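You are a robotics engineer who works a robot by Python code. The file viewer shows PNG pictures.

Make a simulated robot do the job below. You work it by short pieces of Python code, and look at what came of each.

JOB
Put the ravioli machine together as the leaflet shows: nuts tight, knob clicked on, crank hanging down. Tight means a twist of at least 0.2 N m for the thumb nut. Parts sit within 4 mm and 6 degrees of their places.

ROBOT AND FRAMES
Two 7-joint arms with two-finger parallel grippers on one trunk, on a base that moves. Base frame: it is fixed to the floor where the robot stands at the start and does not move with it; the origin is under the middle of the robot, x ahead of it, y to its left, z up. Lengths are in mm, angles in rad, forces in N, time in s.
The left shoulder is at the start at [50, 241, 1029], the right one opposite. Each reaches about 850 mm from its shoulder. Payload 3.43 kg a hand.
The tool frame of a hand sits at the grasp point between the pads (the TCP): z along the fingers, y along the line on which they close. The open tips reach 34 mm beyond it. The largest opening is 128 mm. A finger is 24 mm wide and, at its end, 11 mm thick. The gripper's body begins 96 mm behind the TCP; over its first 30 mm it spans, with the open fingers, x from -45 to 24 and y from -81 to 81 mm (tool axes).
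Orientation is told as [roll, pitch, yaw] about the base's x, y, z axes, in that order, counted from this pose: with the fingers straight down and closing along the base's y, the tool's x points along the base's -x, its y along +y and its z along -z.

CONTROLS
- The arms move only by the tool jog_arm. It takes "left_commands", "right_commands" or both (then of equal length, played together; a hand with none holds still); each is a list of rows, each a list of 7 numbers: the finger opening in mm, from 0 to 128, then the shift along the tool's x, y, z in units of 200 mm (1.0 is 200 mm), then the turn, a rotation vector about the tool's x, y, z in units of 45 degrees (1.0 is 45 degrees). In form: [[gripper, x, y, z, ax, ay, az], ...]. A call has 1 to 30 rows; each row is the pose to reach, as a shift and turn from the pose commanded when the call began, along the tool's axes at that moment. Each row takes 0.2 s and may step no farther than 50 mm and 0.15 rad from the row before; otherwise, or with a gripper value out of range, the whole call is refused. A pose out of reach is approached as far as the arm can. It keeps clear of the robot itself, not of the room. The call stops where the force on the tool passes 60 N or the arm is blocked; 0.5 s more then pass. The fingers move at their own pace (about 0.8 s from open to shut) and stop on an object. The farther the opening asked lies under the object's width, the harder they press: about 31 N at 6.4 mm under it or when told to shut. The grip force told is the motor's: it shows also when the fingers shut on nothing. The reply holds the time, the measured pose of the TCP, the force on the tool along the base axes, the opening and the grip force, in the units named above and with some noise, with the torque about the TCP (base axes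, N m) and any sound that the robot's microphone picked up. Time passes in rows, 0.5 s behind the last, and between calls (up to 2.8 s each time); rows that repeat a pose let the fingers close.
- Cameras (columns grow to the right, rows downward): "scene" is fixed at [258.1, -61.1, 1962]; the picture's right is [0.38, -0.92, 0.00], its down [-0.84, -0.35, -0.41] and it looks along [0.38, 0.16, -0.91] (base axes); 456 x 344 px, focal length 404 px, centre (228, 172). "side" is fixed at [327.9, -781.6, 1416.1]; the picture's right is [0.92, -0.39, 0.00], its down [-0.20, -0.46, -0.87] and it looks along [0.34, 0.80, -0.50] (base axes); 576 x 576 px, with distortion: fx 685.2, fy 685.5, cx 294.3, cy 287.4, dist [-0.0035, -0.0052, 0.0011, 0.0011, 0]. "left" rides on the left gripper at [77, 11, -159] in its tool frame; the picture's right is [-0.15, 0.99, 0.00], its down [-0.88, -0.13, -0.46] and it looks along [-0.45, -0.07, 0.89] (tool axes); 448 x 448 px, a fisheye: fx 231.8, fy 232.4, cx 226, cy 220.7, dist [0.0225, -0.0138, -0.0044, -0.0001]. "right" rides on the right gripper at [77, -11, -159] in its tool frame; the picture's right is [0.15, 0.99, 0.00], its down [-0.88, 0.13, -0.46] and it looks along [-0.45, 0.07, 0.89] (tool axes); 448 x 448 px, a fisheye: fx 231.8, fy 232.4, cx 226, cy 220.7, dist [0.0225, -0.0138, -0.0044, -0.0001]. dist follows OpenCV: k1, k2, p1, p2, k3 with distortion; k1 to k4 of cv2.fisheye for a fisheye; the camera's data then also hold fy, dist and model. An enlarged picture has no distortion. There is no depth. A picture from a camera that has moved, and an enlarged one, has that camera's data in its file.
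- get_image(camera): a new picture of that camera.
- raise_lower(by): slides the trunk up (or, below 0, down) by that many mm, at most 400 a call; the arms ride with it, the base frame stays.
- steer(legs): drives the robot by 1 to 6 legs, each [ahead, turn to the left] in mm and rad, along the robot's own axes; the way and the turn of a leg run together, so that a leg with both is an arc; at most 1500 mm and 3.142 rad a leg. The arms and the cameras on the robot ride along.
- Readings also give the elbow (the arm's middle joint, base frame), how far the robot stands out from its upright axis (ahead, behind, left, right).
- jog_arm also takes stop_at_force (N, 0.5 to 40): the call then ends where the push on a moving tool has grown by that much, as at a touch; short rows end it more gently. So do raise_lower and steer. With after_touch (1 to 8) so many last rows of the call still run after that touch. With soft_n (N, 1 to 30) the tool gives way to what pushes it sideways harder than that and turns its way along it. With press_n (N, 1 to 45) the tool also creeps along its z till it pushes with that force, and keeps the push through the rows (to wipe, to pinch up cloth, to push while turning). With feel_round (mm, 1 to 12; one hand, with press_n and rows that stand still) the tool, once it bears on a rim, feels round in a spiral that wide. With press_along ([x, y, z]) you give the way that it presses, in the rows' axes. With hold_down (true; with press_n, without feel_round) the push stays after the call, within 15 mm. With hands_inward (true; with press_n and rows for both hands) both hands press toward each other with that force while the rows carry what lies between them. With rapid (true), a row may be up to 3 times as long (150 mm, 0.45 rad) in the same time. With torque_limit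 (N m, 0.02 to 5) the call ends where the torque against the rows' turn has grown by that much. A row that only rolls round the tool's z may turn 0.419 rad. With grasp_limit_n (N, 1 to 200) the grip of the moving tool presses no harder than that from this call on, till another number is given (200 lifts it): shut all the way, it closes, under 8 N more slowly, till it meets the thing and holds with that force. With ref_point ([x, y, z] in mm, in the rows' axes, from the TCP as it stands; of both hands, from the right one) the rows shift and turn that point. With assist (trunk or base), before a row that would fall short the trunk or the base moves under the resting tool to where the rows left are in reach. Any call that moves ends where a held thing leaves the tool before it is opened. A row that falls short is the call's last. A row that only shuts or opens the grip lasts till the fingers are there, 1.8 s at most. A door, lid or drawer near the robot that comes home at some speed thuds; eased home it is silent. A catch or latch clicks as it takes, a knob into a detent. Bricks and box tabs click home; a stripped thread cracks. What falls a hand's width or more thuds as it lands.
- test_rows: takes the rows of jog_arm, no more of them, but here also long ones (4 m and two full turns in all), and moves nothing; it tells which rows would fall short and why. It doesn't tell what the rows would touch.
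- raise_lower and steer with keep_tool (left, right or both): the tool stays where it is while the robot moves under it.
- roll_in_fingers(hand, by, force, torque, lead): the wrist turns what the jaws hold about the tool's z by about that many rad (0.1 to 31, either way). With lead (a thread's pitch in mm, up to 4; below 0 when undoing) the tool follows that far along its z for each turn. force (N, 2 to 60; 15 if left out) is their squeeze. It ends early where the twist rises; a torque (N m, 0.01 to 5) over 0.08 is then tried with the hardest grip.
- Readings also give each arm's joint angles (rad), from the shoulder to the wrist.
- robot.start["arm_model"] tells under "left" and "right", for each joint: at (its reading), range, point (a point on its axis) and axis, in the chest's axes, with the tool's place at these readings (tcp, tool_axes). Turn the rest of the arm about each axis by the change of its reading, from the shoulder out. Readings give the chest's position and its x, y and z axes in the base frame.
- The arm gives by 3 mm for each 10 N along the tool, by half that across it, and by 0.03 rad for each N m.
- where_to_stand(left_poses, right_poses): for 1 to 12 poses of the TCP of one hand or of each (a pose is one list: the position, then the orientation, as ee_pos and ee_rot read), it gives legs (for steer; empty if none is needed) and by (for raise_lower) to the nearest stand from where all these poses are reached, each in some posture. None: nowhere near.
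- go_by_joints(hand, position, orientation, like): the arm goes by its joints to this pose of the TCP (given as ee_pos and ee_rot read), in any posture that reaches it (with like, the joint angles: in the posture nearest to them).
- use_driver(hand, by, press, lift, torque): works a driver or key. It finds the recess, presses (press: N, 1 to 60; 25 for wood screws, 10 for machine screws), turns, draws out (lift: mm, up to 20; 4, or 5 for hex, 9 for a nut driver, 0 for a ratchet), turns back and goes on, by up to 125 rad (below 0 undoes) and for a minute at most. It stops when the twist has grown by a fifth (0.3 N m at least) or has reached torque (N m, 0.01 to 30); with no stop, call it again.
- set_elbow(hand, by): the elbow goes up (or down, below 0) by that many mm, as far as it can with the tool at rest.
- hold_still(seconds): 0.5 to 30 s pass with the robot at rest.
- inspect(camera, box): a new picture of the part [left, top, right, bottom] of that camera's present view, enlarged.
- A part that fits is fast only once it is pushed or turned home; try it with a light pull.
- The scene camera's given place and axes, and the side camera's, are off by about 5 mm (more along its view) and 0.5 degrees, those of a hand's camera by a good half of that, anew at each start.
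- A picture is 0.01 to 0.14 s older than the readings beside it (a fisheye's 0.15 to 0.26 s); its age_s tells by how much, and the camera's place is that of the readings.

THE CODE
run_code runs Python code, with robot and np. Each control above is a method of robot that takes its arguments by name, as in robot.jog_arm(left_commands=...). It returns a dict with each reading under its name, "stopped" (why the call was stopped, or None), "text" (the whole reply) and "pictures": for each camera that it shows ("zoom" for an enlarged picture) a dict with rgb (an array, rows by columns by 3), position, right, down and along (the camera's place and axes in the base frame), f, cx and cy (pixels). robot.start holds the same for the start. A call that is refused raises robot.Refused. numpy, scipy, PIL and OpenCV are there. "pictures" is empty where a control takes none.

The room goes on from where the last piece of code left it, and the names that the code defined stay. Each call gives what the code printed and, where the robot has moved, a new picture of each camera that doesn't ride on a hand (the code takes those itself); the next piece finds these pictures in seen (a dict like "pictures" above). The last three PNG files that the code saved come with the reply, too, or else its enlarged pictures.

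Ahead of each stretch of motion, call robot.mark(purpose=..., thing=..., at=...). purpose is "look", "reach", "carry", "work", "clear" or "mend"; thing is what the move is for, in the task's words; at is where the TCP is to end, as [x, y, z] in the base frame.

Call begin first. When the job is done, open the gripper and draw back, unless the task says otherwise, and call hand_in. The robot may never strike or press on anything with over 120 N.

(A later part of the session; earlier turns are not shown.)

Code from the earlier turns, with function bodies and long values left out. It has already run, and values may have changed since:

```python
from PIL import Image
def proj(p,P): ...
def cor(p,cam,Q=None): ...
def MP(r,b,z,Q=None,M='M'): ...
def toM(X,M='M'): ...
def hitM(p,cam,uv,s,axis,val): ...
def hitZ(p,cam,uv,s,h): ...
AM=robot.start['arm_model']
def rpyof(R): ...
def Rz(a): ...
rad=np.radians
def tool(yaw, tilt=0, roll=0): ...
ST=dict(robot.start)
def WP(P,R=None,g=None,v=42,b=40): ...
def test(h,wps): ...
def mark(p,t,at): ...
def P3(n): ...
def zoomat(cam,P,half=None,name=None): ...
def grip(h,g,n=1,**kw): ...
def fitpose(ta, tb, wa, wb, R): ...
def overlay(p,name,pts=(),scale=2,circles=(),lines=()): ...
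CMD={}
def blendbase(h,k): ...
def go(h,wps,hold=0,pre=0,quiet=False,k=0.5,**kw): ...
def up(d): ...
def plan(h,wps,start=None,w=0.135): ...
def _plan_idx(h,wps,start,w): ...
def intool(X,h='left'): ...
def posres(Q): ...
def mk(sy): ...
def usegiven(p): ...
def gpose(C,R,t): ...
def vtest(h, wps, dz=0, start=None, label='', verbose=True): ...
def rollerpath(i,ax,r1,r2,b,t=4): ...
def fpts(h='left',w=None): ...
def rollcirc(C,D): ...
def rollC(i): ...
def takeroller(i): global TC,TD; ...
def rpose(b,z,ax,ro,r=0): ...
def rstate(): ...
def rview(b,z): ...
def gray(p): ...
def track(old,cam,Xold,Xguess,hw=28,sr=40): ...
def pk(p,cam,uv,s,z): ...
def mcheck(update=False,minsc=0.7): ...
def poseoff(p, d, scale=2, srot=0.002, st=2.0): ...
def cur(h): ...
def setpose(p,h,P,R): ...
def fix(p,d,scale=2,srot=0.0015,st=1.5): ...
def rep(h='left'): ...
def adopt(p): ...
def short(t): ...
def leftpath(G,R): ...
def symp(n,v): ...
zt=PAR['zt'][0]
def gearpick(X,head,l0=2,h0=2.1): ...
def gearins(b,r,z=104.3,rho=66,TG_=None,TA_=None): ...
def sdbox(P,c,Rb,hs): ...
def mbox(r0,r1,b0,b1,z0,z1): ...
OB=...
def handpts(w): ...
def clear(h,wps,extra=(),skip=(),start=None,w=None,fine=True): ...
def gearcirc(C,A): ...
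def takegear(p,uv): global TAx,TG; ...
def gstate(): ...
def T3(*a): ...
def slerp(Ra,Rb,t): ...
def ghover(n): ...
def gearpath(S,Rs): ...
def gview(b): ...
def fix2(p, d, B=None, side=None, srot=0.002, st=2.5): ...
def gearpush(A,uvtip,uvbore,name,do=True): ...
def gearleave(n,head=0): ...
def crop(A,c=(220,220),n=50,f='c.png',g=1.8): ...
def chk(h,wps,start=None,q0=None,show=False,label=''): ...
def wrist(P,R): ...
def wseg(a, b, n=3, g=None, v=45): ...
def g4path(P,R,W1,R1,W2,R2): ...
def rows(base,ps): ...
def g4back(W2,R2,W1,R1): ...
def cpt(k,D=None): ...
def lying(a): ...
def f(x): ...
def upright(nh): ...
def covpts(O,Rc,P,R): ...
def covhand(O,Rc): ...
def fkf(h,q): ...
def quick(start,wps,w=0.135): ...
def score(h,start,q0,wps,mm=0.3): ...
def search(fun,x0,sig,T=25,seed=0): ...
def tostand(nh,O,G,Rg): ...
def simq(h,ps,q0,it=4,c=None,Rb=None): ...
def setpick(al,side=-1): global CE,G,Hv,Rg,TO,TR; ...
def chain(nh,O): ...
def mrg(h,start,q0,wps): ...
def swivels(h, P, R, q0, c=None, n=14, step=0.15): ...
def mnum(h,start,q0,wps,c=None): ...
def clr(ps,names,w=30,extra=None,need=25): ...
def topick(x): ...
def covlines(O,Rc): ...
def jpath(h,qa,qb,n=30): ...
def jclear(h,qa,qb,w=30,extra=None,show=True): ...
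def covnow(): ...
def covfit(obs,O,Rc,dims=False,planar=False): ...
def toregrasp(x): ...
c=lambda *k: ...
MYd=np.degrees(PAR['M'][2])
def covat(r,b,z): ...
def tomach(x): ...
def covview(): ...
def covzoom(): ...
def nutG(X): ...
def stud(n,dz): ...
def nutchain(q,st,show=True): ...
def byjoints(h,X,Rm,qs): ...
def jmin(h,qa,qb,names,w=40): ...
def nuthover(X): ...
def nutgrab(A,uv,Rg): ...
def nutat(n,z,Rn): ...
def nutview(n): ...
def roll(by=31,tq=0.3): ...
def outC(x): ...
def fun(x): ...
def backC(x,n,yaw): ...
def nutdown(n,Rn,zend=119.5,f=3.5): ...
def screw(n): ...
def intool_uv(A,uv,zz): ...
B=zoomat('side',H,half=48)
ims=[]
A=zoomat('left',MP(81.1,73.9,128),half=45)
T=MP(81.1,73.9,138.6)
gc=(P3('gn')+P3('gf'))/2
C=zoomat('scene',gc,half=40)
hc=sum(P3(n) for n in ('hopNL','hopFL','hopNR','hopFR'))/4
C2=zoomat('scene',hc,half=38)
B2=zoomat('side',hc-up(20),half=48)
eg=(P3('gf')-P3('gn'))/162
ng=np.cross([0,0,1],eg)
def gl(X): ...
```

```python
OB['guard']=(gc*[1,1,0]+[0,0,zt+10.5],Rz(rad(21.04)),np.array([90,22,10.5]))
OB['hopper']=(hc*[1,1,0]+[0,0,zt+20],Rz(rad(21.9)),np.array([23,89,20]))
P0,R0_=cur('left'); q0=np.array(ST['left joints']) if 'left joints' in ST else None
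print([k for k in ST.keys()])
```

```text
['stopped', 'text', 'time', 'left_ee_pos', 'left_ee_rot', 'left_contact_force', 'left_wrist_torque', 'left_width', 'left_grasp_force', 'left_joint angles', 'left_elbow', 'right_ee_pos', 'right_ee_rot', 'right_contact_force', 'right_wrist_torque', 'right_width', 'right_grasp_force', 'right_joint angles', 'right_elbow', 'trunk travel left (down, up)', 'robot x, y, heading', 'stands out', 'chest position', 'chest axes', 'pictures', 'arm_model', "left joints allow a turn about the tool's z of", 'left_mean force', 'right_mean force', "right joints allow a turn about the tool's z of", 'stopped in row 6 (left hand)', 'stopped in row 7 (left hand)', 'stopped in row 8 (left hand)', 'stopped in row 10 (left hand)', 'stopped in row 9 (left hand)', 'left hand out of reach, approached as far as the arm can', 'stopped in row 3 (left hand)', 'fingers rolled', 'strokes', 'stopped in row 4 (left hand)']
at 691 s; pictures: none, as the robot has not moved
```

```python
q0=np.array(ST['left_joint angles']); GG=gc*[1,1,0]+[0,0,zt+43]; Rg=tool(201.04)
RM=tool(MYd+180); EG=MP(0,-34.2,118.7+43+20)
print(AM['left']['range'])
def outp(x):
    return [WP(P0+up(26),R0_,g=42,v=22,b=10),WP([x[0],x[1],x[2]],tool(x[3]),b=60),WP([x[4],x[5],x[6]],tool(x[7]),b=60),WP([x[8],x[9],x[10]],tool(x[11]),b=60),WP(GG+up(55),Rg,v=38,b=25),WP(GG+up(22),Rg,v=18)]
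for x in ([760,-50,1000,120,660,100,930,140,540,340,900,170],[740,-80,1000,120,620,130,960,145,500,380,930,175],[770,-40,1000,120,660,100,900,140,560,320,890,170]):
    w=outp(x); clear('left',w); q1=chk('left',w,show=True)
```

```text
[[-1.15192, 2.96706], [-0.40143, 2.56563], [-2.56563, 2.56563], [0.03491, 2.51327], [-2.86234, 2.86234], [-2.00713, 2.00713], [-3.00197, 3.00197]]
  clearance {'frame': (22.3, 0.0, (-6, 26, 28)), 'gearbox': (23.4, 0.0, (6, 26, 28)), 'table': (31.0, 0.99, (-6, 27, 28)), 'cover': (32.3, 0.24, (6, 27, 28)), 'barL': (31.1, 0.18, (6, 27, 28)), 'barR': (7.4, 0.0, (6, 26, 28)), 'guard': (10.8, 0.99, (6, 27, 28)), 'nutBL': (24.3, 0.19, (6, 27, 28)), 'nutBR': (5.1, 0.0, (-6, 26, 28))}
 27 rows; joint margins [1.31 0.18 0.81 0.27 1.26 0.2  2.34] err 0.1 max dq 0.21 q_end [ 1.6   2.18 -1.75  0.84 -1.48  1.44 -0.67] elb [ 286.  331. 1136.] links {}
    [ 1.64  0.32 -1.44  1.   -1.61  1.73 -0.36] [ 669.   15. 1167.] [ 850. -220. 1213.]
    [ 1.64  0.68 -1.4   1.47 -1.54  1.79 -0.07] [ 654.  124. 1166.] [ 802. -130. 1232.]
    [ 1.61  1.07 -1.36  1.87 -1.48  1.79  0.13] [ 596.  230. 1155.] [ 742.  -23. 1222.]
    [ 1.51  1.49 -1.39  2.16 -1.51  1.68  0.21] [ 495.  309. 1146.] [ 678.   73. 1179.]
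    [ 1.47  1.92 -1.45  2.24 -1.53  1.57  0.1 ] [ 366.  339. 1156.] [ 621.  179. 1156.]
    [ 1.46  2.24 -1.53  2.12 -1.54  1.49 -0.1 ] [ 268.  325. 1165.] [ 566.  289. 1142.]
    [ 1.47  2.38 -1.59  1.86 -1.53  1.47 -0.28] [ 228.  310. 1165.] [ 515.  394. 1135.]
    [ 1.49  2.37 -1.61  1.47 -1.5   1.48 -0.44] [ 232.  312. 1161.] [ 468.  495. 1134.]
    [ 1.53  2.2  -1.66  0.9  -1.48  1.49 -0.65] [ 279.  329. 1150.] [ 423.  592. 1127.]
  clearance {'frame': (22.3, 0.0, (-6, 26, 28)), 'gearbox': (23.4, 0.0, (6, 26, 28)), 'table': (31.0, 0.99, (-6, 27, 28)), 'barL': (31.0, 0.18, (6, 27, 28)), 'barR': (7.4, 0.0, (6, 26, 28)), 'guard': (10.8, 0.99, (6, 27, 28)), 'nutBL': (25.6, 0.19, (6, 27, 28)), 'nutBR': (5.1, 0.0, (-6, 26, 28))}
 27 rows; joint margins [1.28 0.12 0.85 0.21 1.26 0.2  2.34] err 0.1 max dq 0.22 q_end [ 1.69  2.19 -1.71  0.84 -1.59  1.49 -0.66] elb [ 285.  330. 1123.] links {}
    [ 1.64  0.32 -1.44  1.   -1.61  1.73 -0.36] [ 669.   15. 1167.] [ 850. -220. 1213.]
    [ 1.64  0.67 -1.39  1.53 -1.53  1.79 -0.  ] [ 655.  121. 1166.] [ 787. -140. 1232.]
    [ 1.61  1.06 -1.35  1.96 -1.45  1.8   0.26] [ 599.  227. 1157.] [ 717.  -40. 1228.]
    [ 1.57  1.5  -1.34  2.22 -1.43  1.76  0.3 ] [ 492.  310. 1150.] [ 657.   65. 1208.]
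    [ 1.55  1.96 -1.38  2.31 -1.45  1.7   0.14] [ 353.  340. 1151.] [ 600.  172. 1191.]
    [ 1.56  2.3  -1.45  2.18 -1.5   1.66 -0.1 ] [ 250.  320. 1150.] [ 547.  282. 1178.]
    [ 1.57  2.44 -1.51  1.9  -1.55  1.63 -0.3 ] [ 210.  302. 1147.] [ 497.  391. 1164.]
    [ 1.58  2.39 -1.56  1.48 -1.58  1.59 -0.45] [ 223.  308. 1143.] [ 458.  495. 1148.]
    [ 1.62  2.2  -1.62  0.89 -1.59  1.54 -0.65] [ 279.  329. 1136.] [ 423.  593. 1127.]
  clearance {'frame': (22.2, 0.0, (-6, 26, 28)), 'gearbox': (23.4, 0.0, (6, 26, 28)), 'rack': (26.4, 0.53, (-6, 27, 28)), 'table': (31.0, 0.99, (-6, 27, 28)), 'cover': (33.1, 0.24, (6, 27, 28)), 'barL': (34.0, 0.18, (6, 27, 28)), 'barR': (7.3, 0.0, (6, 26, 28)), 'guard': (10.8, 0.99, (6, 27, 28)), 'nutBL': (25.6, 0.21, (6, 27, 28)), 'nutBR': (5.0, 0.0, (-6, 26, 28))}
 27 rows; joint margins [1.31 0.2  0.79 0.28 1.26 0.2  2.33] err 0.1 max dq 0.21 q_end [ 1.56  2.17 -1.77  0.84 -1.42  1.42 -0.67] elb [ 287.  331. 1142.] links {}
    [ 1.64  0.32 -1.44  1.   -1.6   1.73 -0.36] [ 669.   15. 1167.] [ 850. -220. 1214.]
    [ 1.64  0.68 -1.4   1.46 -1.54  1.79 -0.1 ] [ 654.  125. 1166.] [ 808. -125. 1232.]
    [ 1.6   1.08 -1.37  1.84 -1.5   1.78  0.09] [ 594.  232. 1153.] [ 751.  -17. 1217.]
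    [ 1.47  1.47 -1.42  2.14 -1.55  1.62  0.2 ] [ 499.  307. 1143.] [ 684.   70. 1158.]
    [ 1.41  1.9  -1.49  2.23 -1.57  1.48  0.12] [ 374.  339. 1159.] [ 626.  176. 1133.]
    [ 1.41  2.21 -1.56  2.1  -1.55  1.42 -0.05] [ 279.  328. 1173.] [ 574.  289. 1128.]
    [ 1.42  2.35 -1.6   1.84 -1.5   1.41 -0.24] [ 237.  313. 1175.] [ 523.  394. 1128.]
    [ 1.44  2.35 -1.63  1.47 -1.46  1.43 -0.42] [ 236.  313. 1171.] [ 472.  495. 1130.]
    [ 1.49  2.2  -1.68  0.9  -1.42  1.46 -0.65] [ 280.  329. 1157.] [ 424.  592. 1128.]
at 691 s; pictures: none, as the robot has not moved
```

```python
w=outp([760,-50,1000,120,665,100,930,140,550,340,905,170]); w[0]['g']=None; w[2]['g']=30
clear('left',w); q1=chk('left',w); r=test('left',w)
if 'short' not in r['text']:
    mark('reach','guard',GG)
    r=go('left',w,hold=1,k=0.7)
    A=zoomat('left',gc+up(5),half=125); overlay(A,'a.png',pts=['gn','gf'],lines=[[gc*[1,1,0]+[0,0,zt+21]+a*eg*14+b*ng*5 for a,b in ((1,1),(1,-1),(-1,-1),(-1,1),(1,1))]])
    print([proj(cor(A,'left'),P3(n))*2 for n in ('gn','gf')])
```

```text
clearance {'frame': (22.3, 0.0, (-6, 25, 28)), 'gearbox': (23.7, 0.0, (6, 25, 28)), 'table': (31.0, 0.99, (-6, 21, 28)), 'cover': (33.1, 0.24, (6, 24, 28)), 'barL': (31.4, 0.18, (6, 25, 28)), 'barR': (7.4, 0.0, (6, 25, 28)), 'guard': (10.0, 0.99, (-6, 21, 28)), 'nutBL': (24.3, 0.19, (6, 25, 28)), 'nutBR': (4.7, 0.0, (-6, 25, 28))}
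 27 rows; joint margins [1.31 0.19 0.81 0.3  1.26 0.2  2.34] err 0.1 max dq 0.21 q_end [ 1.61  2.18 -1.75  0.84 -1.48  1.44 -0.67] elb [ 286.  331. 1136.] links {}
27 rows: every row is in reach
t=697.1 | pos [423.16 597.21 862.95] rpy [   0.04   -0.12 -159.31] F [-0.8 -0.5  0. ] T [ 0.03 -0.02 -0.02] w 30.3 gf 0.2 
   q [ 1.58  2.16 -1.75  0.83 -1.46  1.44 -0.67] elb [ 290.8  330.5 1133.4] chest z 1140.2
   read-given [-0.93  0.78  0.7 ] [ 0.28 -1.75 -3.8 ]
   err [ 1.95  0.64 -0.5 ] [-0.08  0.1  -0.35]
[array([479.8 , 668.62]), array([406.17, 238.99])]
at 697 s; pictures: scene, side, a.png
```

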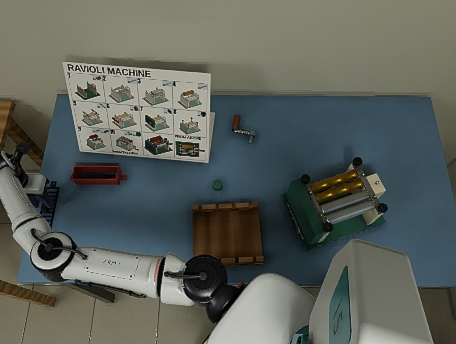

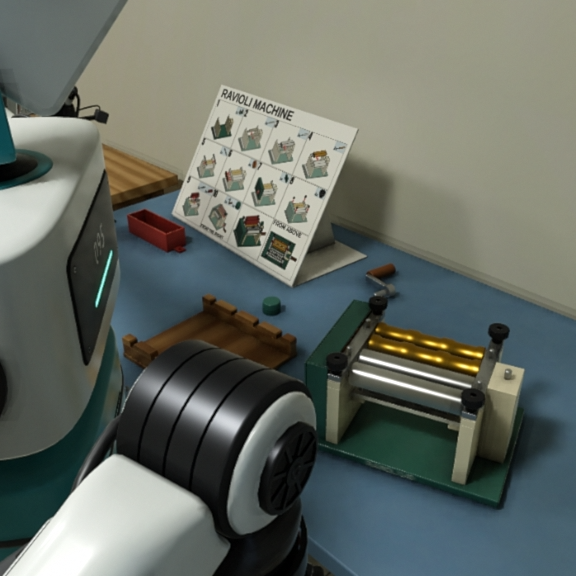

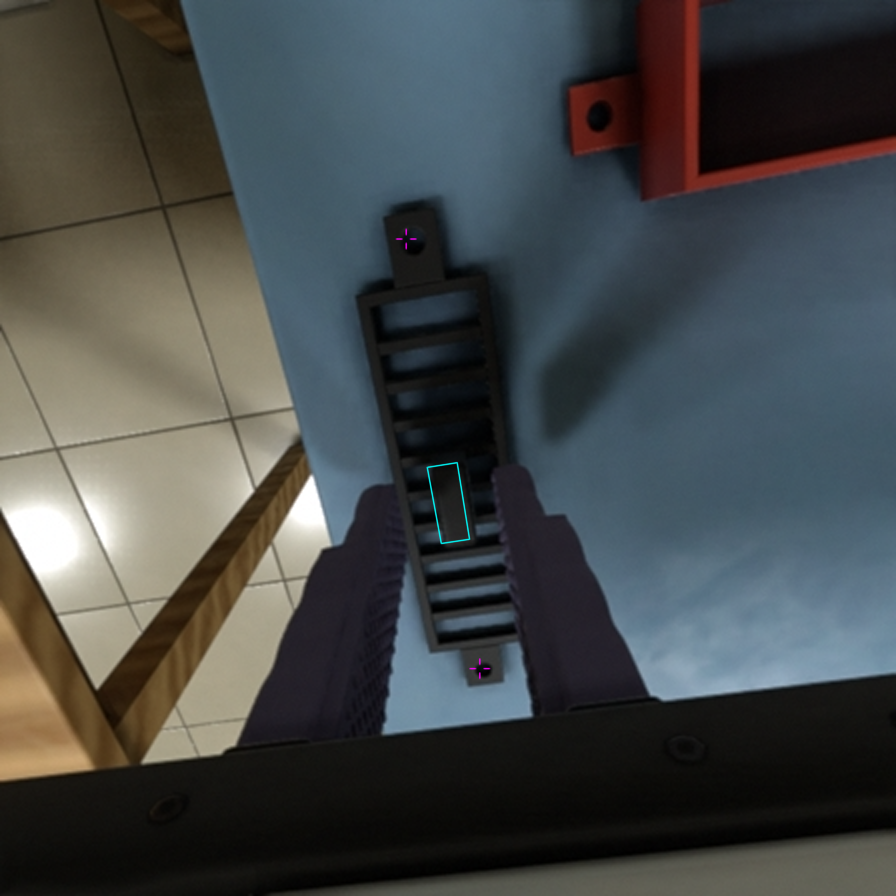

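```python
ga=hitZ(A,'left',(412,240),2,4.9); gb=hitZ(A,'left',(484,669),2,4.9); print(ga,gb,np.linalg.norm(ga-gb),np.degrees(np.arctan2(*(ga-gb)[[1,0]])))
print('hopper left hole',hitZ(A,'left',(599,116),2,4.9))
SP={};CP={}
ims=[];imc=[]
for n,(rr,bb) in dict(FL=(-81.1,-34.4),FR=(81.1,-34.4),BL=(-81.1,34.4),BR=(81.1,34.4)).items():
    T=MP(rr,bb,131.2); SP[n]=Z=zoomat('side',T,half=48); overlay(Z,'t.png',pts=[T]); ims.append(np.array(Image.open('t.png'))[426:726,426:726]); 
    CP[n]=Z2=zoomat('scene',T,half=38); overlay(Z2,'t.png',pts=[T],scale=2.5); imc.append(np.array(Image.open('t.png'))[280:580,420:720])
    print(n,(proj(cor(Z,'side'),T)*2-426).round(1),(proj(cor(Z2,'scene'),T)*2.5-[420,280]).round(1))
Image.fromarray(np.vstack([np.hstack(ims),np.hstack(imc)])).save('a.png')
```

```text
[496.9  623.86 803.36] [345.79 565.72 803.36] 161.9089171963214 21.043083758225055
hopper left hole [538.13 577.71 803.36]
FL [147.5 155.8] [143.1 149.7]
FR [151.  146.5] [152.5 153.1]
BL [147.5 144.6] [150.3 158.4]
BR [150.7 145.3] [144.1 159.9]
at 697 s; pictures: t.png, a.png
```

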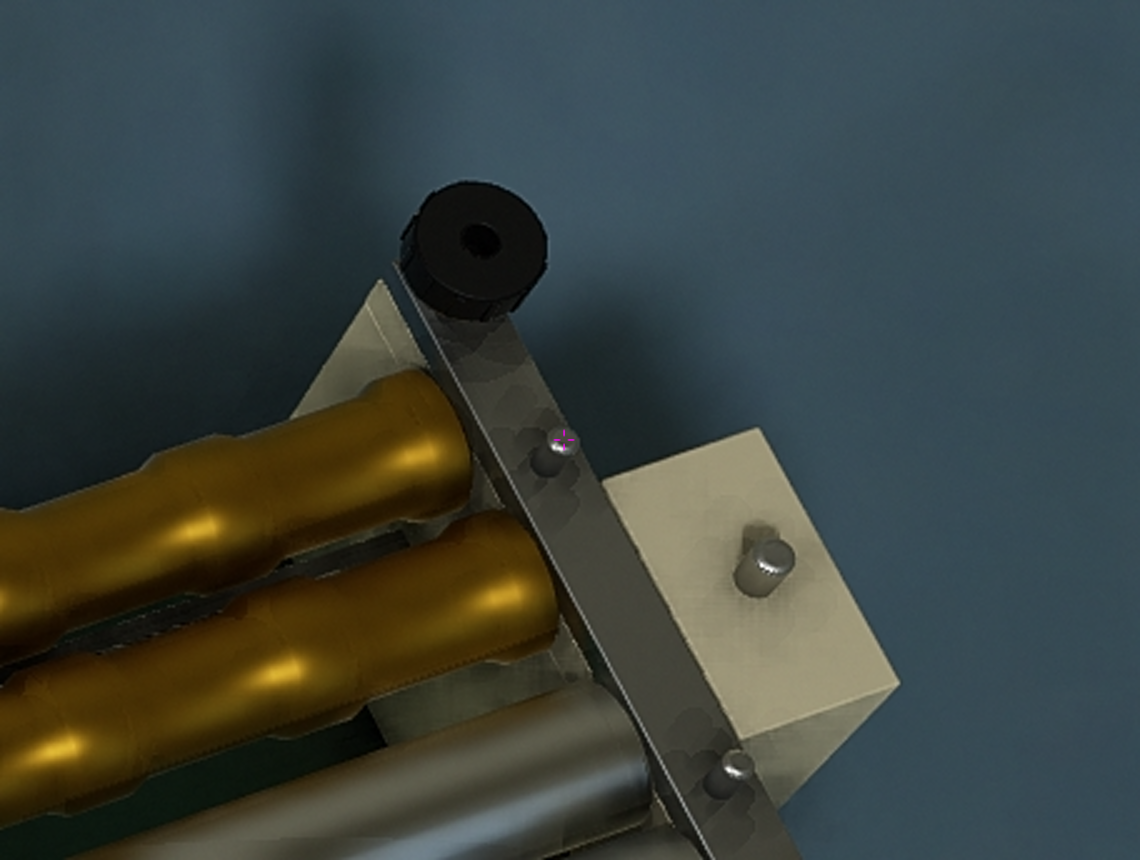

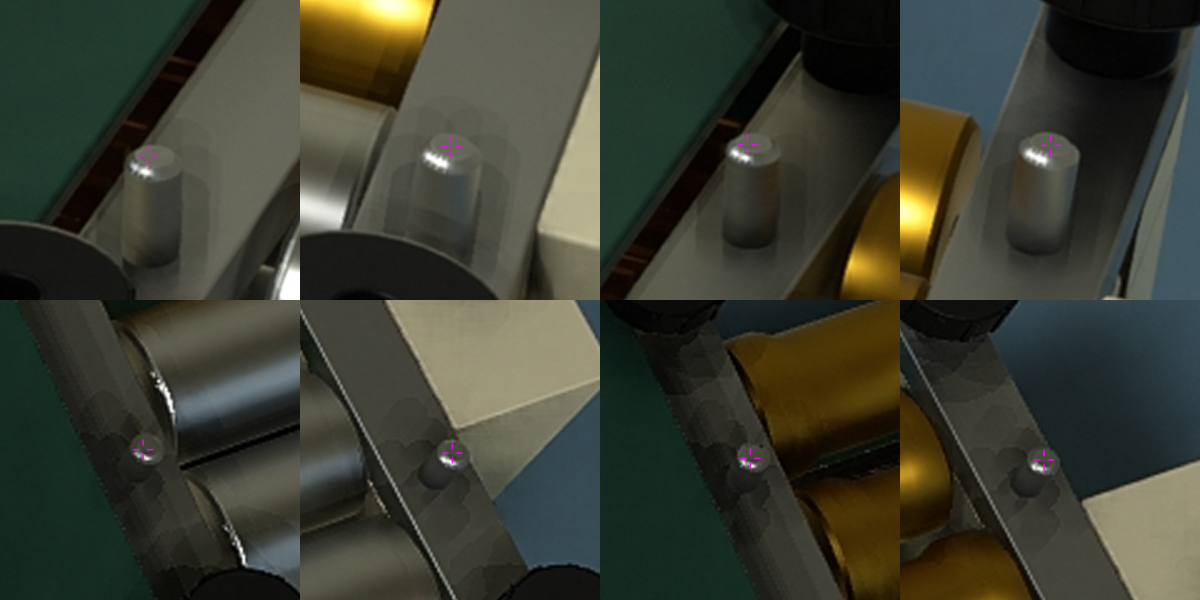

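```python
PIN={}
for n,(a,b) in dict(FL=((153.5,155),(147.5,148)),FR=((152,145),(153,152)),BL=((152,143),(153,156)),BR=((149,143),(143,159))).items():
    PIN[n]=T3((SP[n],'side',np.array(a)+426,2),(CP[n],'scene',np.array(b)+[420,280],2.5)); print(n,toM(PIN[n]))
gc2=(ga+gb)/2; GG=gc2*[1,1,0]+[0,0,zt+43]; Rg=tool(201.04)
r=go('left',[WP(GG+up(8),Rg,v=12,b=3),WP(GG,Rg,v=7)],k=1,stop_at_force=4)
if not r['stopped']:
    grip('left',2)
    A=zoomat('left',gc2+up(5),half=125); overlay(A,'a.png',pts=[ga,gb],lines=[[gc2*[1,1,0]+[0,0,zt+21]+a*eg*14+b*ng*5 for a,b in ((1,1),(1,-1),(-1,-1),(-1,1),(1,1))]])
    print([proj(cor(A,'left'),X)*2 for X in (ga,gb)])
```

```text
tri res ([0.035095781091938734, 0.035095781091886],)
FL [-80.38 -34.49 131.58]
  tri res ([0.034431594918851824, 0.034431594918973886],)
FR [ 81.19 -34.3  131.35]
  tri res ([0.05803708504051714, 0.058037085040539275],)
BL [-80.59  34.55 131.49]
  tri res ([0.03361991949361114, 0.033619919493167505],)
BR [ 80.9   34.58 131.33]
t=698.4 | pos [419.92 595.52 841.81] rpy [   0.03   -0.13 -158.76] F [-0.2 -0.2  0.6] T [0.   0.05 0.  ] w 30.3 gf 0.0 
   q [ 1.62  2.17 -1.82  0.84 -1.46  1.4  -0.66] elb [ 286.7  330.8 1128.3] chest z 1140.1
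   read-given [ 0.35 -0.05  1.18] [ 1.46 -1.51 -0.11]
   err [-1.42  0.73  0.35] [-0.08  0.11  0.2 ]
t=699.2 | pos [420.27 595.78 841.68] rpy [  -0.02    0.25 -158.82] F [-0.3  0.5 -1.5] T [ 0.   -0.04  0.01] w 11.1 gf 31.0 
   q [ 1.62  2.18 -1.81  0.85 -1.46  1.4  -0.66] elb [ 284.7  330.9 1127.9] chest z 1140.1
   read-given [ 0.25 -0.55  1.43] [-0.75  0.19 -0.22]
[array([397.96, 196.84]), array([474.86, 674.54])]
at 699 s; pictures: scene, side, a.png
```

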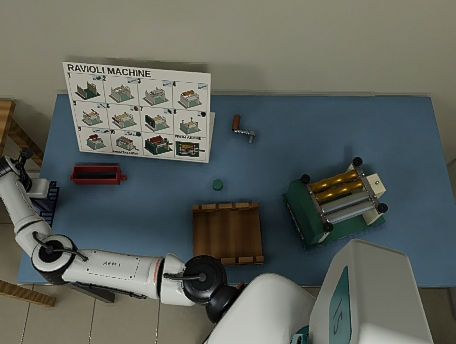

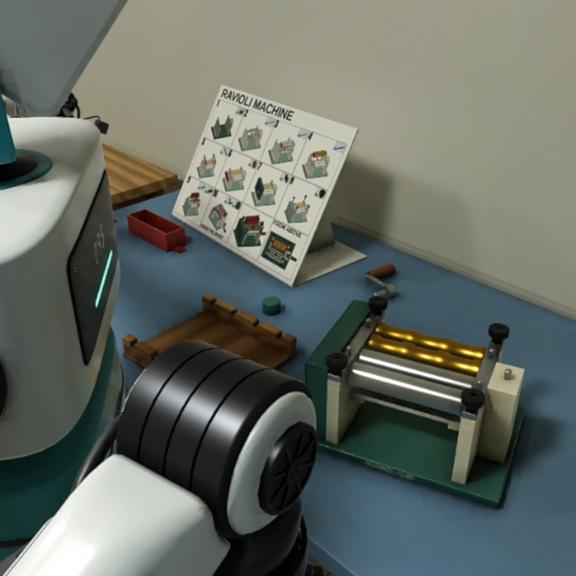

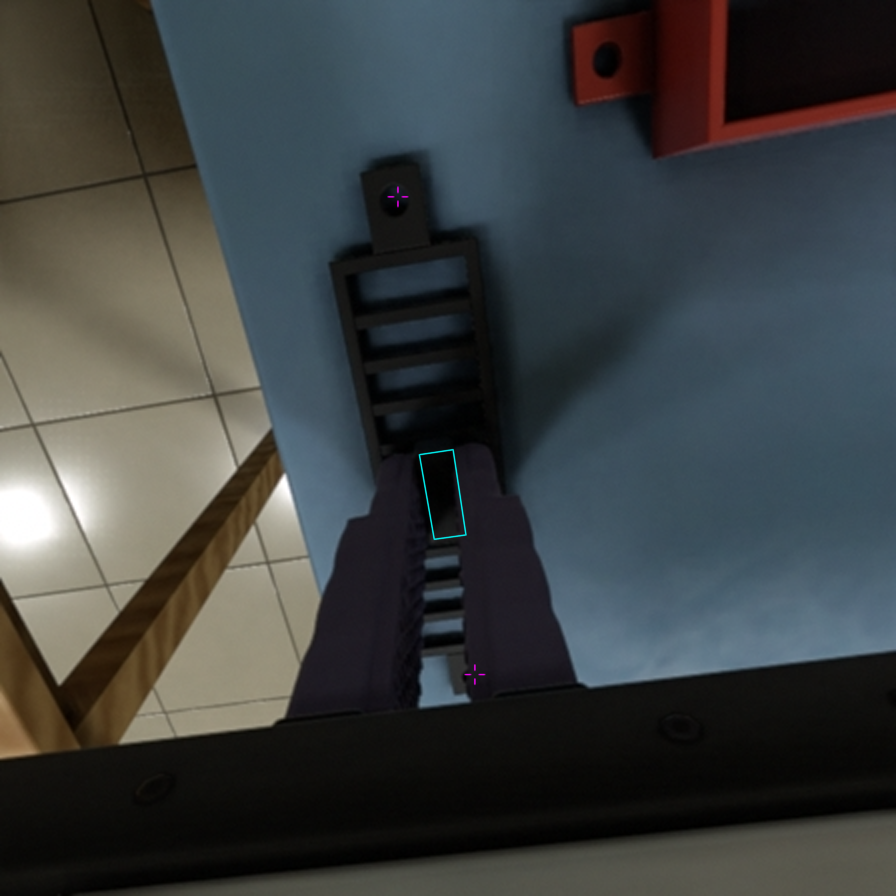

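```python
P,R=cur('left'); zg=(P[2]-zt)-4.9
A=zoomat('left',ga,half=38); overlay(A,'a.png',pts=[ga]); print(proj(cor(A,'left'),ga)*2, zg)
GX=np.array([[x,y,zg+2.5,3] for x in (-66,-33,0,33,66) for y in (-19,19)]+[[x,0,zg+2.5,4] for x in (-86,86)])
RM=tool(MYd+180); pc=(PIN['FL']+PIN['FR'])/2; EG=pc*[1,1,0]+[0,0,zt+139+zg+4.9]
def back(x,P,R,E,RE,l=45):
    return [WP(P+up(l),R,v=28,b=22),WP([x[0],x[1],x[2]],tool(x[3]),b=60),WP([x[4],x[5],x[6]],tool(x[7]),b=60),WP([x[8],x[9],x[10]],tool(x[11]),b=50),WP(E+up(28),RE,v=34,b=16),WP(E,RE,v=13)]
for x in ([545,345,915,172,655,110,950,150,700,-60,1025,135],[550,340,915,172,660,110,945,150,705,-40,1025,135]):
    w=back(x,P,R,EG,RM); clear('left',w,extra=GX,skip=['guard'],w=11); q1=chk('left',w,show=True)
```

```text
[466.47 498.86] 38.327872394440284
  clearance {'frame': (18.4, 0.98, (-86, 0, 41)), 'gearbox': (7.7, 0.98, (86, 0, 41)), 'table': (6.2, 0.0, (-86, 0, 41)), 'hopper': (8.2, 0.08, (86, 0, 41)), 'cover': (11.3, 0.98, (-86, 0, 41)), 'barL': (3.4, 0.98, (-86, 0, 41)), 'barR': (3.5, 0.98, (86, 0, 41)), 'nutBL': (25.6, 0.73, (86, 0, 41)), 'nutFL': (5.3, 0.98, (-66, 19, 41)), 'nutFR': (5.1, 0.98, (66, 19, 41))}
 27 rows; joint margins [1.38 0.19 0.8  0.29 1.27 0.06 2.34] err 0.1 max dq 0.24 q_end [ 1.53  0.45 -1.28  1.62 -1.59  1.85  0.62] elb [ 667.   54. 1135.] links {}
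    [ 1.59  2.18 -1.77  0.85 -1.45  1.42 -0.66] [ 284.  330. 1134.] [ 419.  595. 1093.]
    [ 1.46  2.34 -1.62  1.37 -1.46  1.46 -0.47] [ 238.  314. 1162.] [ 459.  516. 1132.]
    [ 1.42  2.37 -1.54  1.81 -1.48  1.47 -0.28] [ 231.  310. 1173.] [ 514.  406. 1144.]
    [ 1.39  2.24 -1.43  2.09 -1.48  1.51 -0.06] [ 269.  324. 1175.] [ 568.  296. 1158.]
    [ 1.37  1.93 -1.29  2.22 -1.46  1.6   0.2 ] [ 362.  338. 1164.] [ 620.  185. 1175.]
    [ 1.4   1.5  -1.17  2.18 -1.44  1.77  0.42] [ 489.  310. 1141.] [ 665.   73. 1203.]
    [ 1.52  1.06 -1.14  2.02 -1.42  1.93  0.54] [ 597.  226. 1140.] [ 693.  -37. 1249.]
    [ 1.56  0.71 -1.19  1.82 -1.48  1.93  0.62] [ 649.  134. 1146.] [ 708. -140. 1253.]
    [ 1.57  0.44 -1.26  1.61 -1.56  1.88  0.62] [ 667.   52. 1146.] [ 716. -230. 1237.]
  clearance {'frame': (18.4, 0.98, (-86, 0, 41)), 'gearbox': (7.7, 0.98, (86, 0, 41)), 'table': (6.2, 0.0, (-86, 0, 41)), 'hopper': (8.2, 0.08, (86, 0, 41)), 'cover': (11.3, 0.98, (-86, 0, 41)), 'barL': (3.4, 0.98, (-86, 0, 41)), 'barR': (3.5, 0.98, (86, 0, 41)), 'nutBL': (31.5, 0.73, (66, 19, 41)), 'nutFL': (5.3, 0.98, (-66, 19, 41)), 'nutFR': (5.1, 0.98, (66, 19, 41))}
 27 rows; joint margins [1.38 0.19 0.8  0.31 1.28 0.06 2.34] err 0.1 max dq 0.24 q_end [ 1.54  0.45 -1.29  1.62 -1.59  1.84  0.62] elb [ 667.   55. 1137.] links {}
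    [ 1.59  2.18 -1.77  0.85 -1.45  1.42 -0.66] [ 284.  330. 1134.] [ 419.  595. 1093.]
    [ 1.45  2.34 -1.62  1.37 -1.47  1.46 -0.46] [ 239.  315. 1162.] [ 460.  515. 1132.]
    [ 1.42  2.36 -1.54  1.81 -1.48  1.47 -0.26] [ 233.  311. 1173.] [ 517.  405. 1144.]
    [ 1.39  2.22 -1.44  2.09 -1.48  1.51 -0.04] [ 274.  326. 1174.] [ 572.  294. 1157.]
    [ 1.37  1.91 -1.3   2.21 -1.47  1.6   0.21] [ 369.  338. 1162.] [ 626.  182. 1172.]
    [ 1.41  1.48 -1.18  2.16 -1.45  1.77  0.4 ] [ 495.  307. 1140.] [ 672.   71. 1202.]
    [ 1.54  1.05 -1.15  1.98 -1.42  1.94  0.5 ] [ 598.  224. 1142.] [ 702.  -36. 1253.]
    [ 1.57  0.72 -1.2   1.82 -1.48  1.93  0.6 ] [ 649.  136. 1147.] [ 711. -139. 1253.]
    [ 1.57  0.45 -1.27  1.61 -1.56  1.88  0.62] [ 667.   53. 1147.] [ 716. -230. 1237.]
at 699 s; pictures: a.png
```

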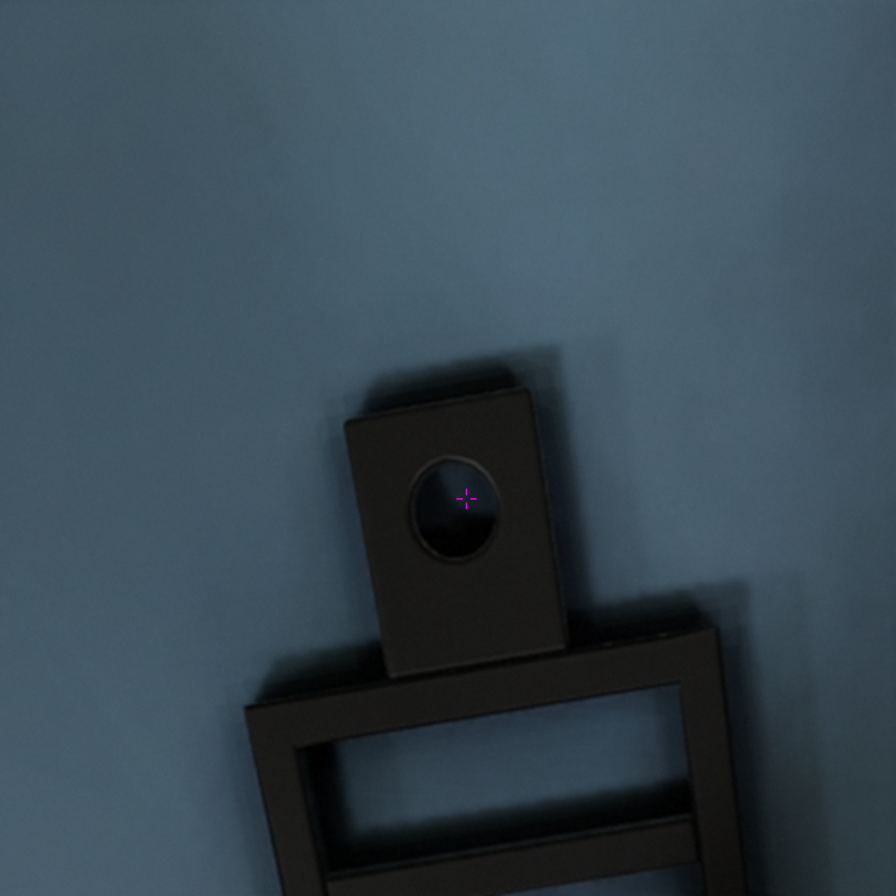

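```python
TA=intool_uv(A,(455,508),zg); print(TA)
q0=np.array(ST['left_joint angles'])
def fun(x):
    w=back(x,P,R,EG,RM,l=68)[:-1]; w[-1]=WP(EG+up(22),RM)
    s,Q=score('left',(P,R),q0,w,mm=0.25)
    ps=quick((P,R),w)
    return s+0.5*clr(ps[2:-1],['hopper','rack','knob','nutBL','nutFL','cover','leaflet','small'],w=11,extra=GX,need=24)
x=search(fun,[545,345,915,172,665,110,945,150,735,-50,1005,135],[20,20,10,8]*3,T=30)
w=back(x,P,R,EG,RM,l=68); w[-2]['P']=EG+up(22); clear('left',w,extra=GX,skip=['guard'],w=11); q1=chk('left',w,show=True)
```

```text
[80.91  0.46 38.33]
search 825 evals, best 29.8 [ 655.   289.5  903.9  134.9  717.8  117.3  898.3  134.9  689.5  -20.6 1006.9  142.7]
  clearance {'leaflet': (30.8, 0.49, (66, -19, 41)), 'frame': (18.4, 0.99, (-86, 0, 41)), 'gearbox': (7.7, 0.99, (86, 0, 41)), 'table': (6.1, 0.0, (-86, 0, 41)), 'hopper': (23.7, 0.29, (0, -19, 41)), 'cover': (11.3, 0.99, (-86, 0, 41)), 'barL': (3.4, 0.99, (-86, 0, 41)), 'barR': (3.5, 0.99, (86, 0, 41)), 'nutBL': (19.3, 0.76, (66, 19, 41)), 'nutFL': (5.3, 0.99, (-66, 19, 41)), 'nutFR': (5.1, 0.99, (66, 19, 41))}
 29 rows; joint margins [1.33 0.28 0.8  0.45 1.29 0.15 2.33] err 0.1 max dq 0.21 q_end [ 1.61  0.47 -1.38  1.62 -1.53  1.78  0.62] elb [ 666.   59. 1154.] links {}
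    [ 1.59  2.18 -1.77  0.85 -1.45  1.42 -0.66] [ 284.  330. 1133.] [ 419.  595. 1092.]
    [ 1.44  2.26 -1.58  1.16 -1.45  1.5  -0.6 ] [ 260.  322. 1163.] [ 452.  553. 1145.]
    [ 1.43  2.27 -1.55  1.57 -1.48  1.48 -0.56] [ 259.  322. 1167.] [ 527.  456. 1143.]
    [ 1.41  2.12 -1.5   1.8  -1.5   1.49 -0.54] [ 303.  333. 1164.] [ 602.  359. 1141.]
    [ 1.4   1.88 -1.45  1.91 -1.54  1.51 -0.44] [ 378.  338. 1155.] [ 667.  256. 1139.]
    [ 1.41  1.59 -1.42  1.98 -1.57  1.56 -0.08] [ 465.  320. 1141.] [ 707.  141. 1138.]
    [ 1.52  1.32 -1.32  2.06 -1.48  1.76  0.34] [ 537.  282. 1141.] [ 701.   37. 1198.]
    [ 1.62  0.99 -1.29  2.   -1.41  1.85  0.64] [ 608.  211. 1155.] [ 695.  -64. 1242.]
    [ 1.63  0.68 -1.33  1.8  -1.46  1.83  0.67] [ 653.  123. 1161.] [ 707. -162. 1240.]
    [ 1.62  0.46 -1.37  1.62 -1.52  1.79  0.62] [ 666.   58. 1158.] [ 716. -231. 1223.]
at 699 s; pictures: none, as the robot has not moved
```

```python
XB=[610,310,912,155,700,115,915,138,700,-15,1010,138]
w=back(XB,P,R,EG,RM,l=72); w[-2]['P']=EG+up(24); clear('left',w,extra=GX,skip=['guard'],w=11); q1=chk('left',w); r=test('left',w)
TB=np.array([TA[0]-162,-TA[1]*0.5,TA[2]])
def pinview(nR,nL,TA,TB,th=4.9):
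    P,R=cur('left'); a=P+R@TA; b=P+R@TB; print('holes(top) R',toM(a),'L',toM(b)); print('pins',toM(PIN[nR]),toM(PIN[nL]))
    out={}; ims=[]; 
    for cam,s,half in (('side',2,48),('scene',2.5,38),('left',2,38)):
        row=[]
        for k,H,n in (('L',b,nL),('R',a,nR)):
            Z=zoomat(cam,(H+PIN[n])/2,half=half); out[cam+k]=Z; overlay(Z,'t.png',pts=[PIN[n]],circles=[(H,R[:,2],4)],scale=s)
            im=np.array(Image.open('t.png')); o=np.array([im.shape[1]//2-200,im.shape[0]//2-200]); out[cam+k+'o']=o; row.append(im[o[1]:o[1]+400,o[0]:o[0]+400])
            print(cam,k,'hole',(proj(cor(Z,cam),H)*s-o).round(1),'pin',(proj(cor(Z,cam),PIN[n])*s-o).round(1))
        ims.append(np.vstack(row))
    Image.fromarray(np.hstack(ims)).save('a.png'); import os; os.remove('t.png'); return out
if 'short' not in r['text']:
    mark('carry','guard',EG)
    r=go('left',w,hold=1,k=0.7)
    V=pinview('FR','FL',TA,TB)
```

```text
clearance {'frame': (18.4, 0.99, (-86, 0, 41)), 'gearbox': (7.7, 0.99, (86, 0, 41)), 'table': (6.2, 0.0, (-86, 0, 41)), 'hopper': (29.7, 0.23, (86, 0, 41)), 'cover': (11.3, 0.99, (-86, 0, 41)), 'barL': (3.4, 0.99, (-86, 0, 41)), 'barR': (3.5, 0.99, (86, 0, 41)), 'nutBL': (22.8, 0.74, (66, 19, 41)), 'nutFL': (5.3, 0.99, (-66, 19, 41)), 'nutFR': (5.1, 0.99, (66, 19, 41))}
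 28 rows; joint margins [1.35 0.25 0.8  0.45 1.31 0.12 2.34] err 0.1 max dq 0.22 q_end [ 1.58  0.46 -1.34  1.62 -1.55  1.8   0.62] elb [ 667.   57. 1147.] links {}
28 rows: every row is in reach
t=705.2 | pos [ 717.81 -230.56  981.58] rpy [  0.34  -0.08 131.8 ] F [ 1.4 -0.4 -0.2] T [0.01 0.01 0.04] w 11.1 gf 31.4 
   q [ 1.69  0.47 -1.48  1.61 -1.46  1.71  0.61] elb [ 666.    63.2 1174.1] chest z 1137.8
   read-given [-0.61 -0.09  0.64] [-0.45 -0.44 -0.4 ]
   err [1.72 0.44 0.9 ] [-0.17  0.31  0.42]
holes(top) R [ 82.06 -32.91 144.69] L [-79.94 -33.41 144.91]
pins [ 81.19 -34.3  131.35] [-80.38 -34.49 131.58]
side L hole [204.3 140.9] pin [191.4 252.3]
side R hole [221.4 137.8] pin [190.5 255.2]
scene L hole [213.1 183.6] pin [197.4 213.2]
scene R hole [213.1 182.9] pin [187.9 217.1]
left L hole [191.2 221.3] pin [195.5 137.8]
left R hole [196.9 247.7] pin [222.1 260.5]
at 705 s; pictures: scene, side, a.png
```

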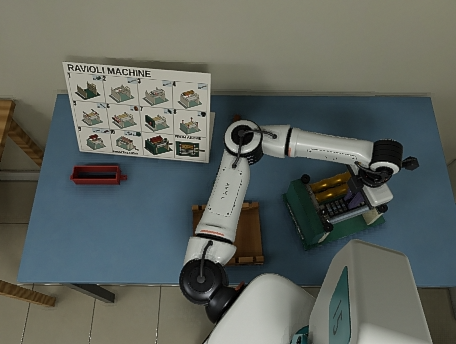

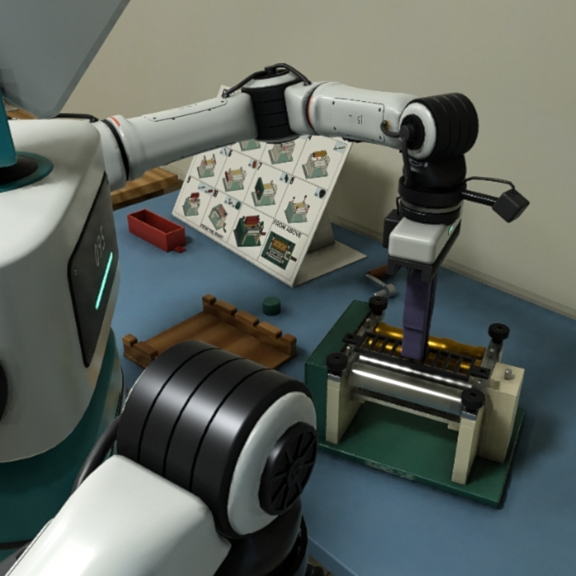

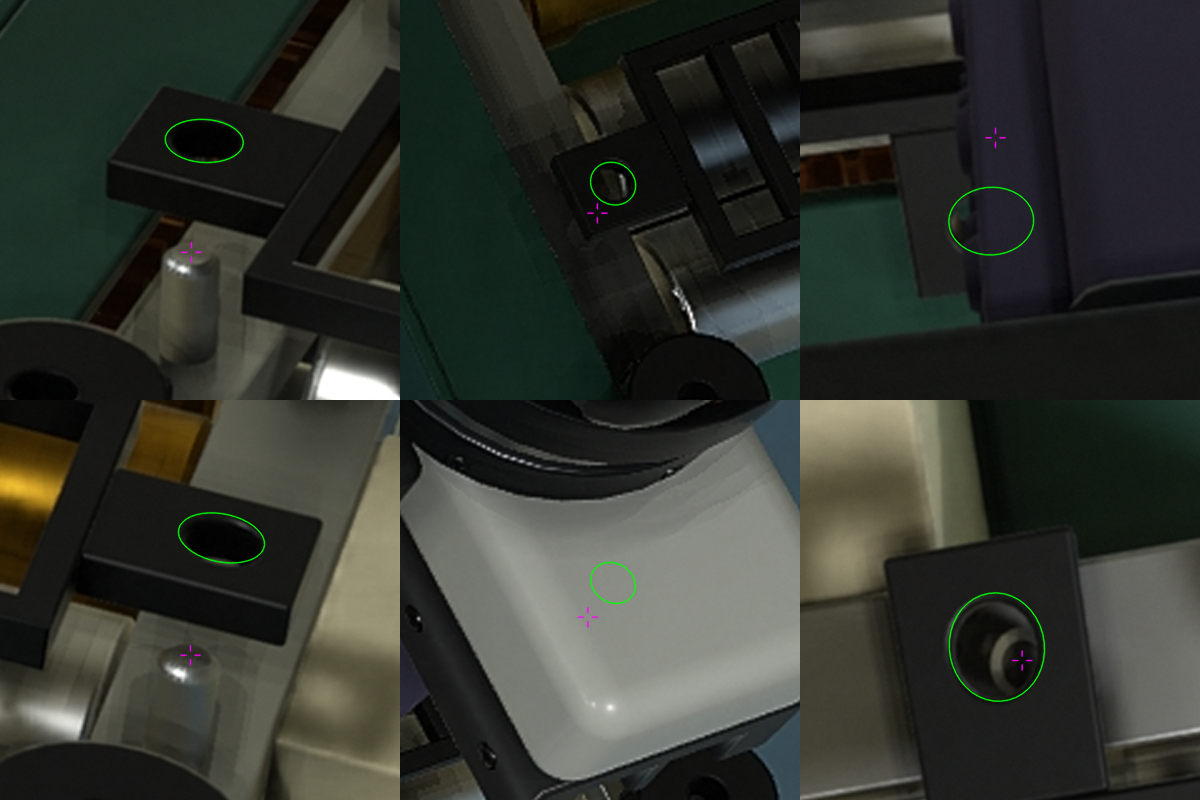

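```python
def seat(nR,nL,TA,TB,hs,vs,f=4,th=4.9):
    P,R=cur('left'); w=[]
    for h,v in zip(hs,vs):
        Pn,Rn_=fitpose(TA,TB,PIN[nR]*[1,1,0]+[0,0,zt+h+th],PIN[nL]*[1,1,0]+[0,0,zt+h+th],RM); w.append(WP(Pn,Rn_,v=v,b=0))
    print([toM(q['P']).round(1) for q in w],np.degrees(rpyof(w[0]['R'])))
    r=go('left',w,k=1,stop_at_force=f); CMD.clear(); P,R=cur('left'); print('lug bottoms',toM(P+R@TA)-[0,0,th],toM(P+R@TB)-[0,0,th]); return r
fix2(V['leftR'],[(PIN['FR'],V['leftRo']+[226,264])],V['sideR'],[(TA,V['sideRo']+[223,141])],st=1.2)
P,R=cur('left'); print(toM(P+R@TA),toM(P+R@TB))
print('L by tri',toM(T3((V['sideL'],'side',V['sideLo']+[205,141],2),(V['sceneL'],'scene',V['sceneLo']+[212,182],2.5))))
```

```text
pose fixed by (M) [ 0.27  0.29 -0.51] rot [-0.11 -0.33  0.02] res [-0.3  -0.63  1.02  0.  ]
[ 82.34 -32.61 144.2 ] [-79.66 -33.12 144.37]
  tri res ([0.03639059697741098, 0.036390596977553306],)
L by tri [-79.95 -33.05 144.69]
at 705 s; pictures: none, as the robot has not moved
```

```python
mark('work','guard (set it on the front pins)',pc*[1,1,0]+[0,0,zt+118.7+43.2])
r=seat('FR','FL',TA,TB,[135,126,117],[4,4.5,3.5])
V=pinview('FR','FL',TA,TB)
```

```text
[array([  0.5, -34.3, 178.2]), array([  0.5, -34.3, 169.2]), array([  0.5, -34.3, 160.2])] [  0.     0.   131.68]
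t=707.4 | pos [ 715.51 -231.09  961.92] rpy [ -0.11   0.16 131.25] F [ 0.7 -0.7  0.5] T [-0.04 -0.02  0.02] w 11.1 gf 30.9 
   q [ 1.66  0.48 -1.5   1.63 -1.49  1.68  0.62] elb [ 666.4   66.5 1165. ] chest z 1137.8
   > stopped in row 7 (left hand): the force on the tool changed by as much as was asked; the commanded pose now lies on the row's line, as far along as the tool got
   read-given [ 2.18 -1.62 -0.84] [-0.21 -2.48  0.35]
   err [-0.73 -0.11  3.24] [-0.05 -0.19 -0.43]
lug bottoms [ 81.11 -35.45 120.47] [-80.89 -34.42 120.01]
holes(top) R [ 81.11 -35.45 125.37] L [-80.89 -34.42 124.91]
pins [ 81.19 -34.3  131.35] [-80.38 -34.49 131.58]
side L hole [197.  220.5] pin [203.8 169.1]
side R hole [190.7 226.9] pin [202.3 170.8]
scene L hole [201.8 210.2] pin [212.4 198.2]
scene R hole [194.6 204.3] pin [202.9 187.1]
left L hole [190.5 162.5] pin [193.6 203.6]
left R hole [228.  249.8] pin [209.2 248.7]
at 708 s; pictures: scene, side, a.png
```

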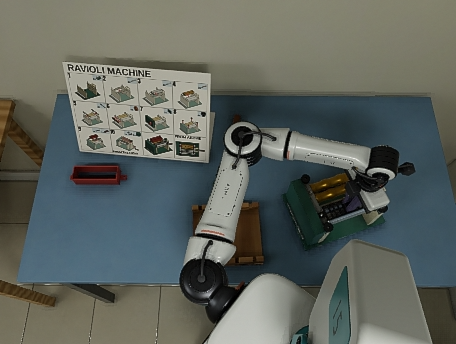

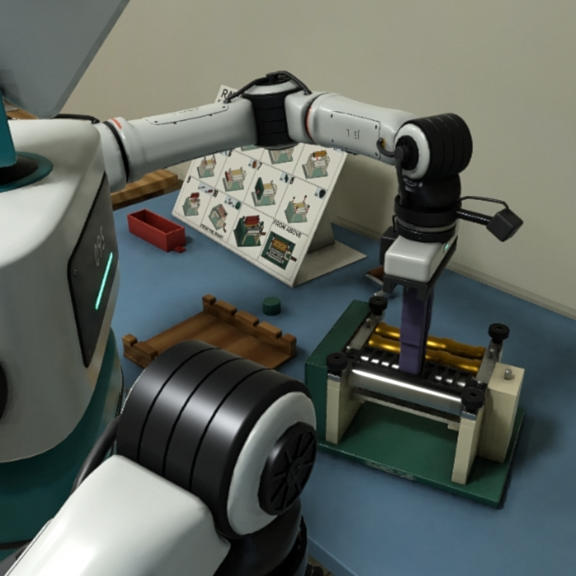

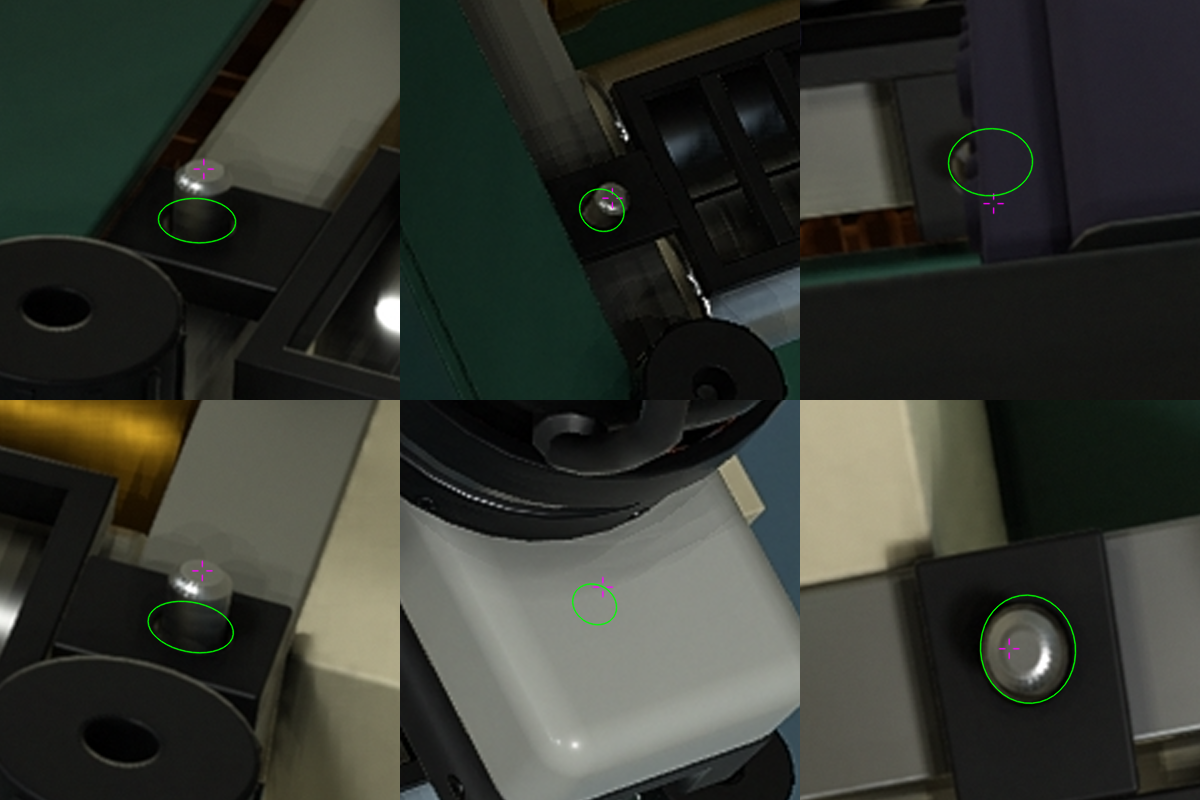

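```python
mark('clear','guard',cur('left')[0]+up(25))
grip('left',28)
OB['guard']=mbox(-90,90,-34.4-22,-34.4+22,118,125); OB['gblock']=mbox(-14,14,-40,-29,124,141)
P0,R0_=cur('left'); q0=np.array(ST['left_joint angles'])
eh=(P3('hopNL')+P3('hopFL')-P3('hopNR')-P3('hopFR')); eh/=np.linalg.norm(eh); hy=np.degrees(np.arctan2(eh[1],eh[0])); print(hy)
GH=hc*[1,1,0]+[0,0,zt+53]; Rh=tool(hy)
def outh(x):
    return [WP(P0+up(32),R0_,v=24,b=18),WP([x[0],x[1],x[2]],tool(x[3]),g=68,b=60),WP([x[4],x[5],x[6]],tool(x[7]),b=60),WP([x[8],x[9],x[10]],tool(x[11]),b=60),WP(GH+up(62),Rh,v=38,b=22),WP(GH+up(32),Rh,v=18)]
for x in ([700,-20,1005,128,690,115,925,122,625,320,910,116],):
    w=outh(x); clear('left',w); q1=chk('left',w,show=True); r=test('left',w)
```

```text
t=708.5 | pos [ 715.5  -230.99  961.83] rpy [ -0.11   0.16 131.25] F [-0.4 -0.7 -0.7] T [-0.03  0.    0.02] w 28.2 gf 0.1 
   q [ 1.66  0.48 -1.5   1.64 -1.49  1.68  0.62] elb [ 666.4   66.5 1165. ] chest z 1137.8
   read-given [ 2.21 -1.63 -0.86] [-0.3  -2.6   0.32]
111.76513780539682
  clearance {'frame': (18.5, 0.0, (-6, 20, 28)), 'hopper': (18.0, 0.98, (6, -40, 28)), 'barL': (31.9, 0.12, (-6, 28, 28)), 'guard': (12.5, 0.0, (-6, 20, 28)), 'nutBL': (28.1, 0.14, (-6, -30, 28)), 'gblock': (8.4, 0.0, (6, -20, 28))}
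 23 rows; joint margins [1.25 0.45 0.93 0.42 1.3  0.21 1.29] err 0.1 max dq 0.15 q_end [ 1.57  2.07 -1.63  1.24 -1.55  1.51 -1.71] elb [ 319.  337. 1136.] links {}
    [ 1.68  0.48 -1.48  1.63 -1.47  1.7   0.62] [ 666.   63. 1169.] [ 715. -231. 1210.]
    [ 1.71  0.77 -1.43  1.86 -1.41  1.77  0.53] [ 641.  153. 1173.] [ 708. -134. 1235.]
    [ 1.7   1.16 -1.41  2.03 -1.4   1.8   0.28] [ 575.  251. 1159.] [ 700.  -14. 1230.]
    [ 1.59  1.52 -1.46  2.09 -1.5   1.68 -0.11] [ 486.  312. 1141.] [ 690.   94. 1176.]
    [ 1.55  1.84 -1.5   2.05 -1.54  1.62 -0.55] [ 389.  338. 1140.] [ 660.  209. 1154.]
    [ 1.55  2.05 -1.53  1.86 -1.55  1.59 -1.  ] [ 324.  338. 1141.] [ 624.  323. 1147.]
    [ 1.55  2.11 -1.53  1.55 -1.56  1.59 -1.41] [ 306.  335. 1142.] [ 591.  430. 1148.]
    [ 1.56  2.07 -1.6   1.24 -1.56  1.54 -1.71] [ 318.  337. 1138.] [ 568.  504. 1129.]
23 rows: every row is in reach
at 709 s; pictures: scene, side
```

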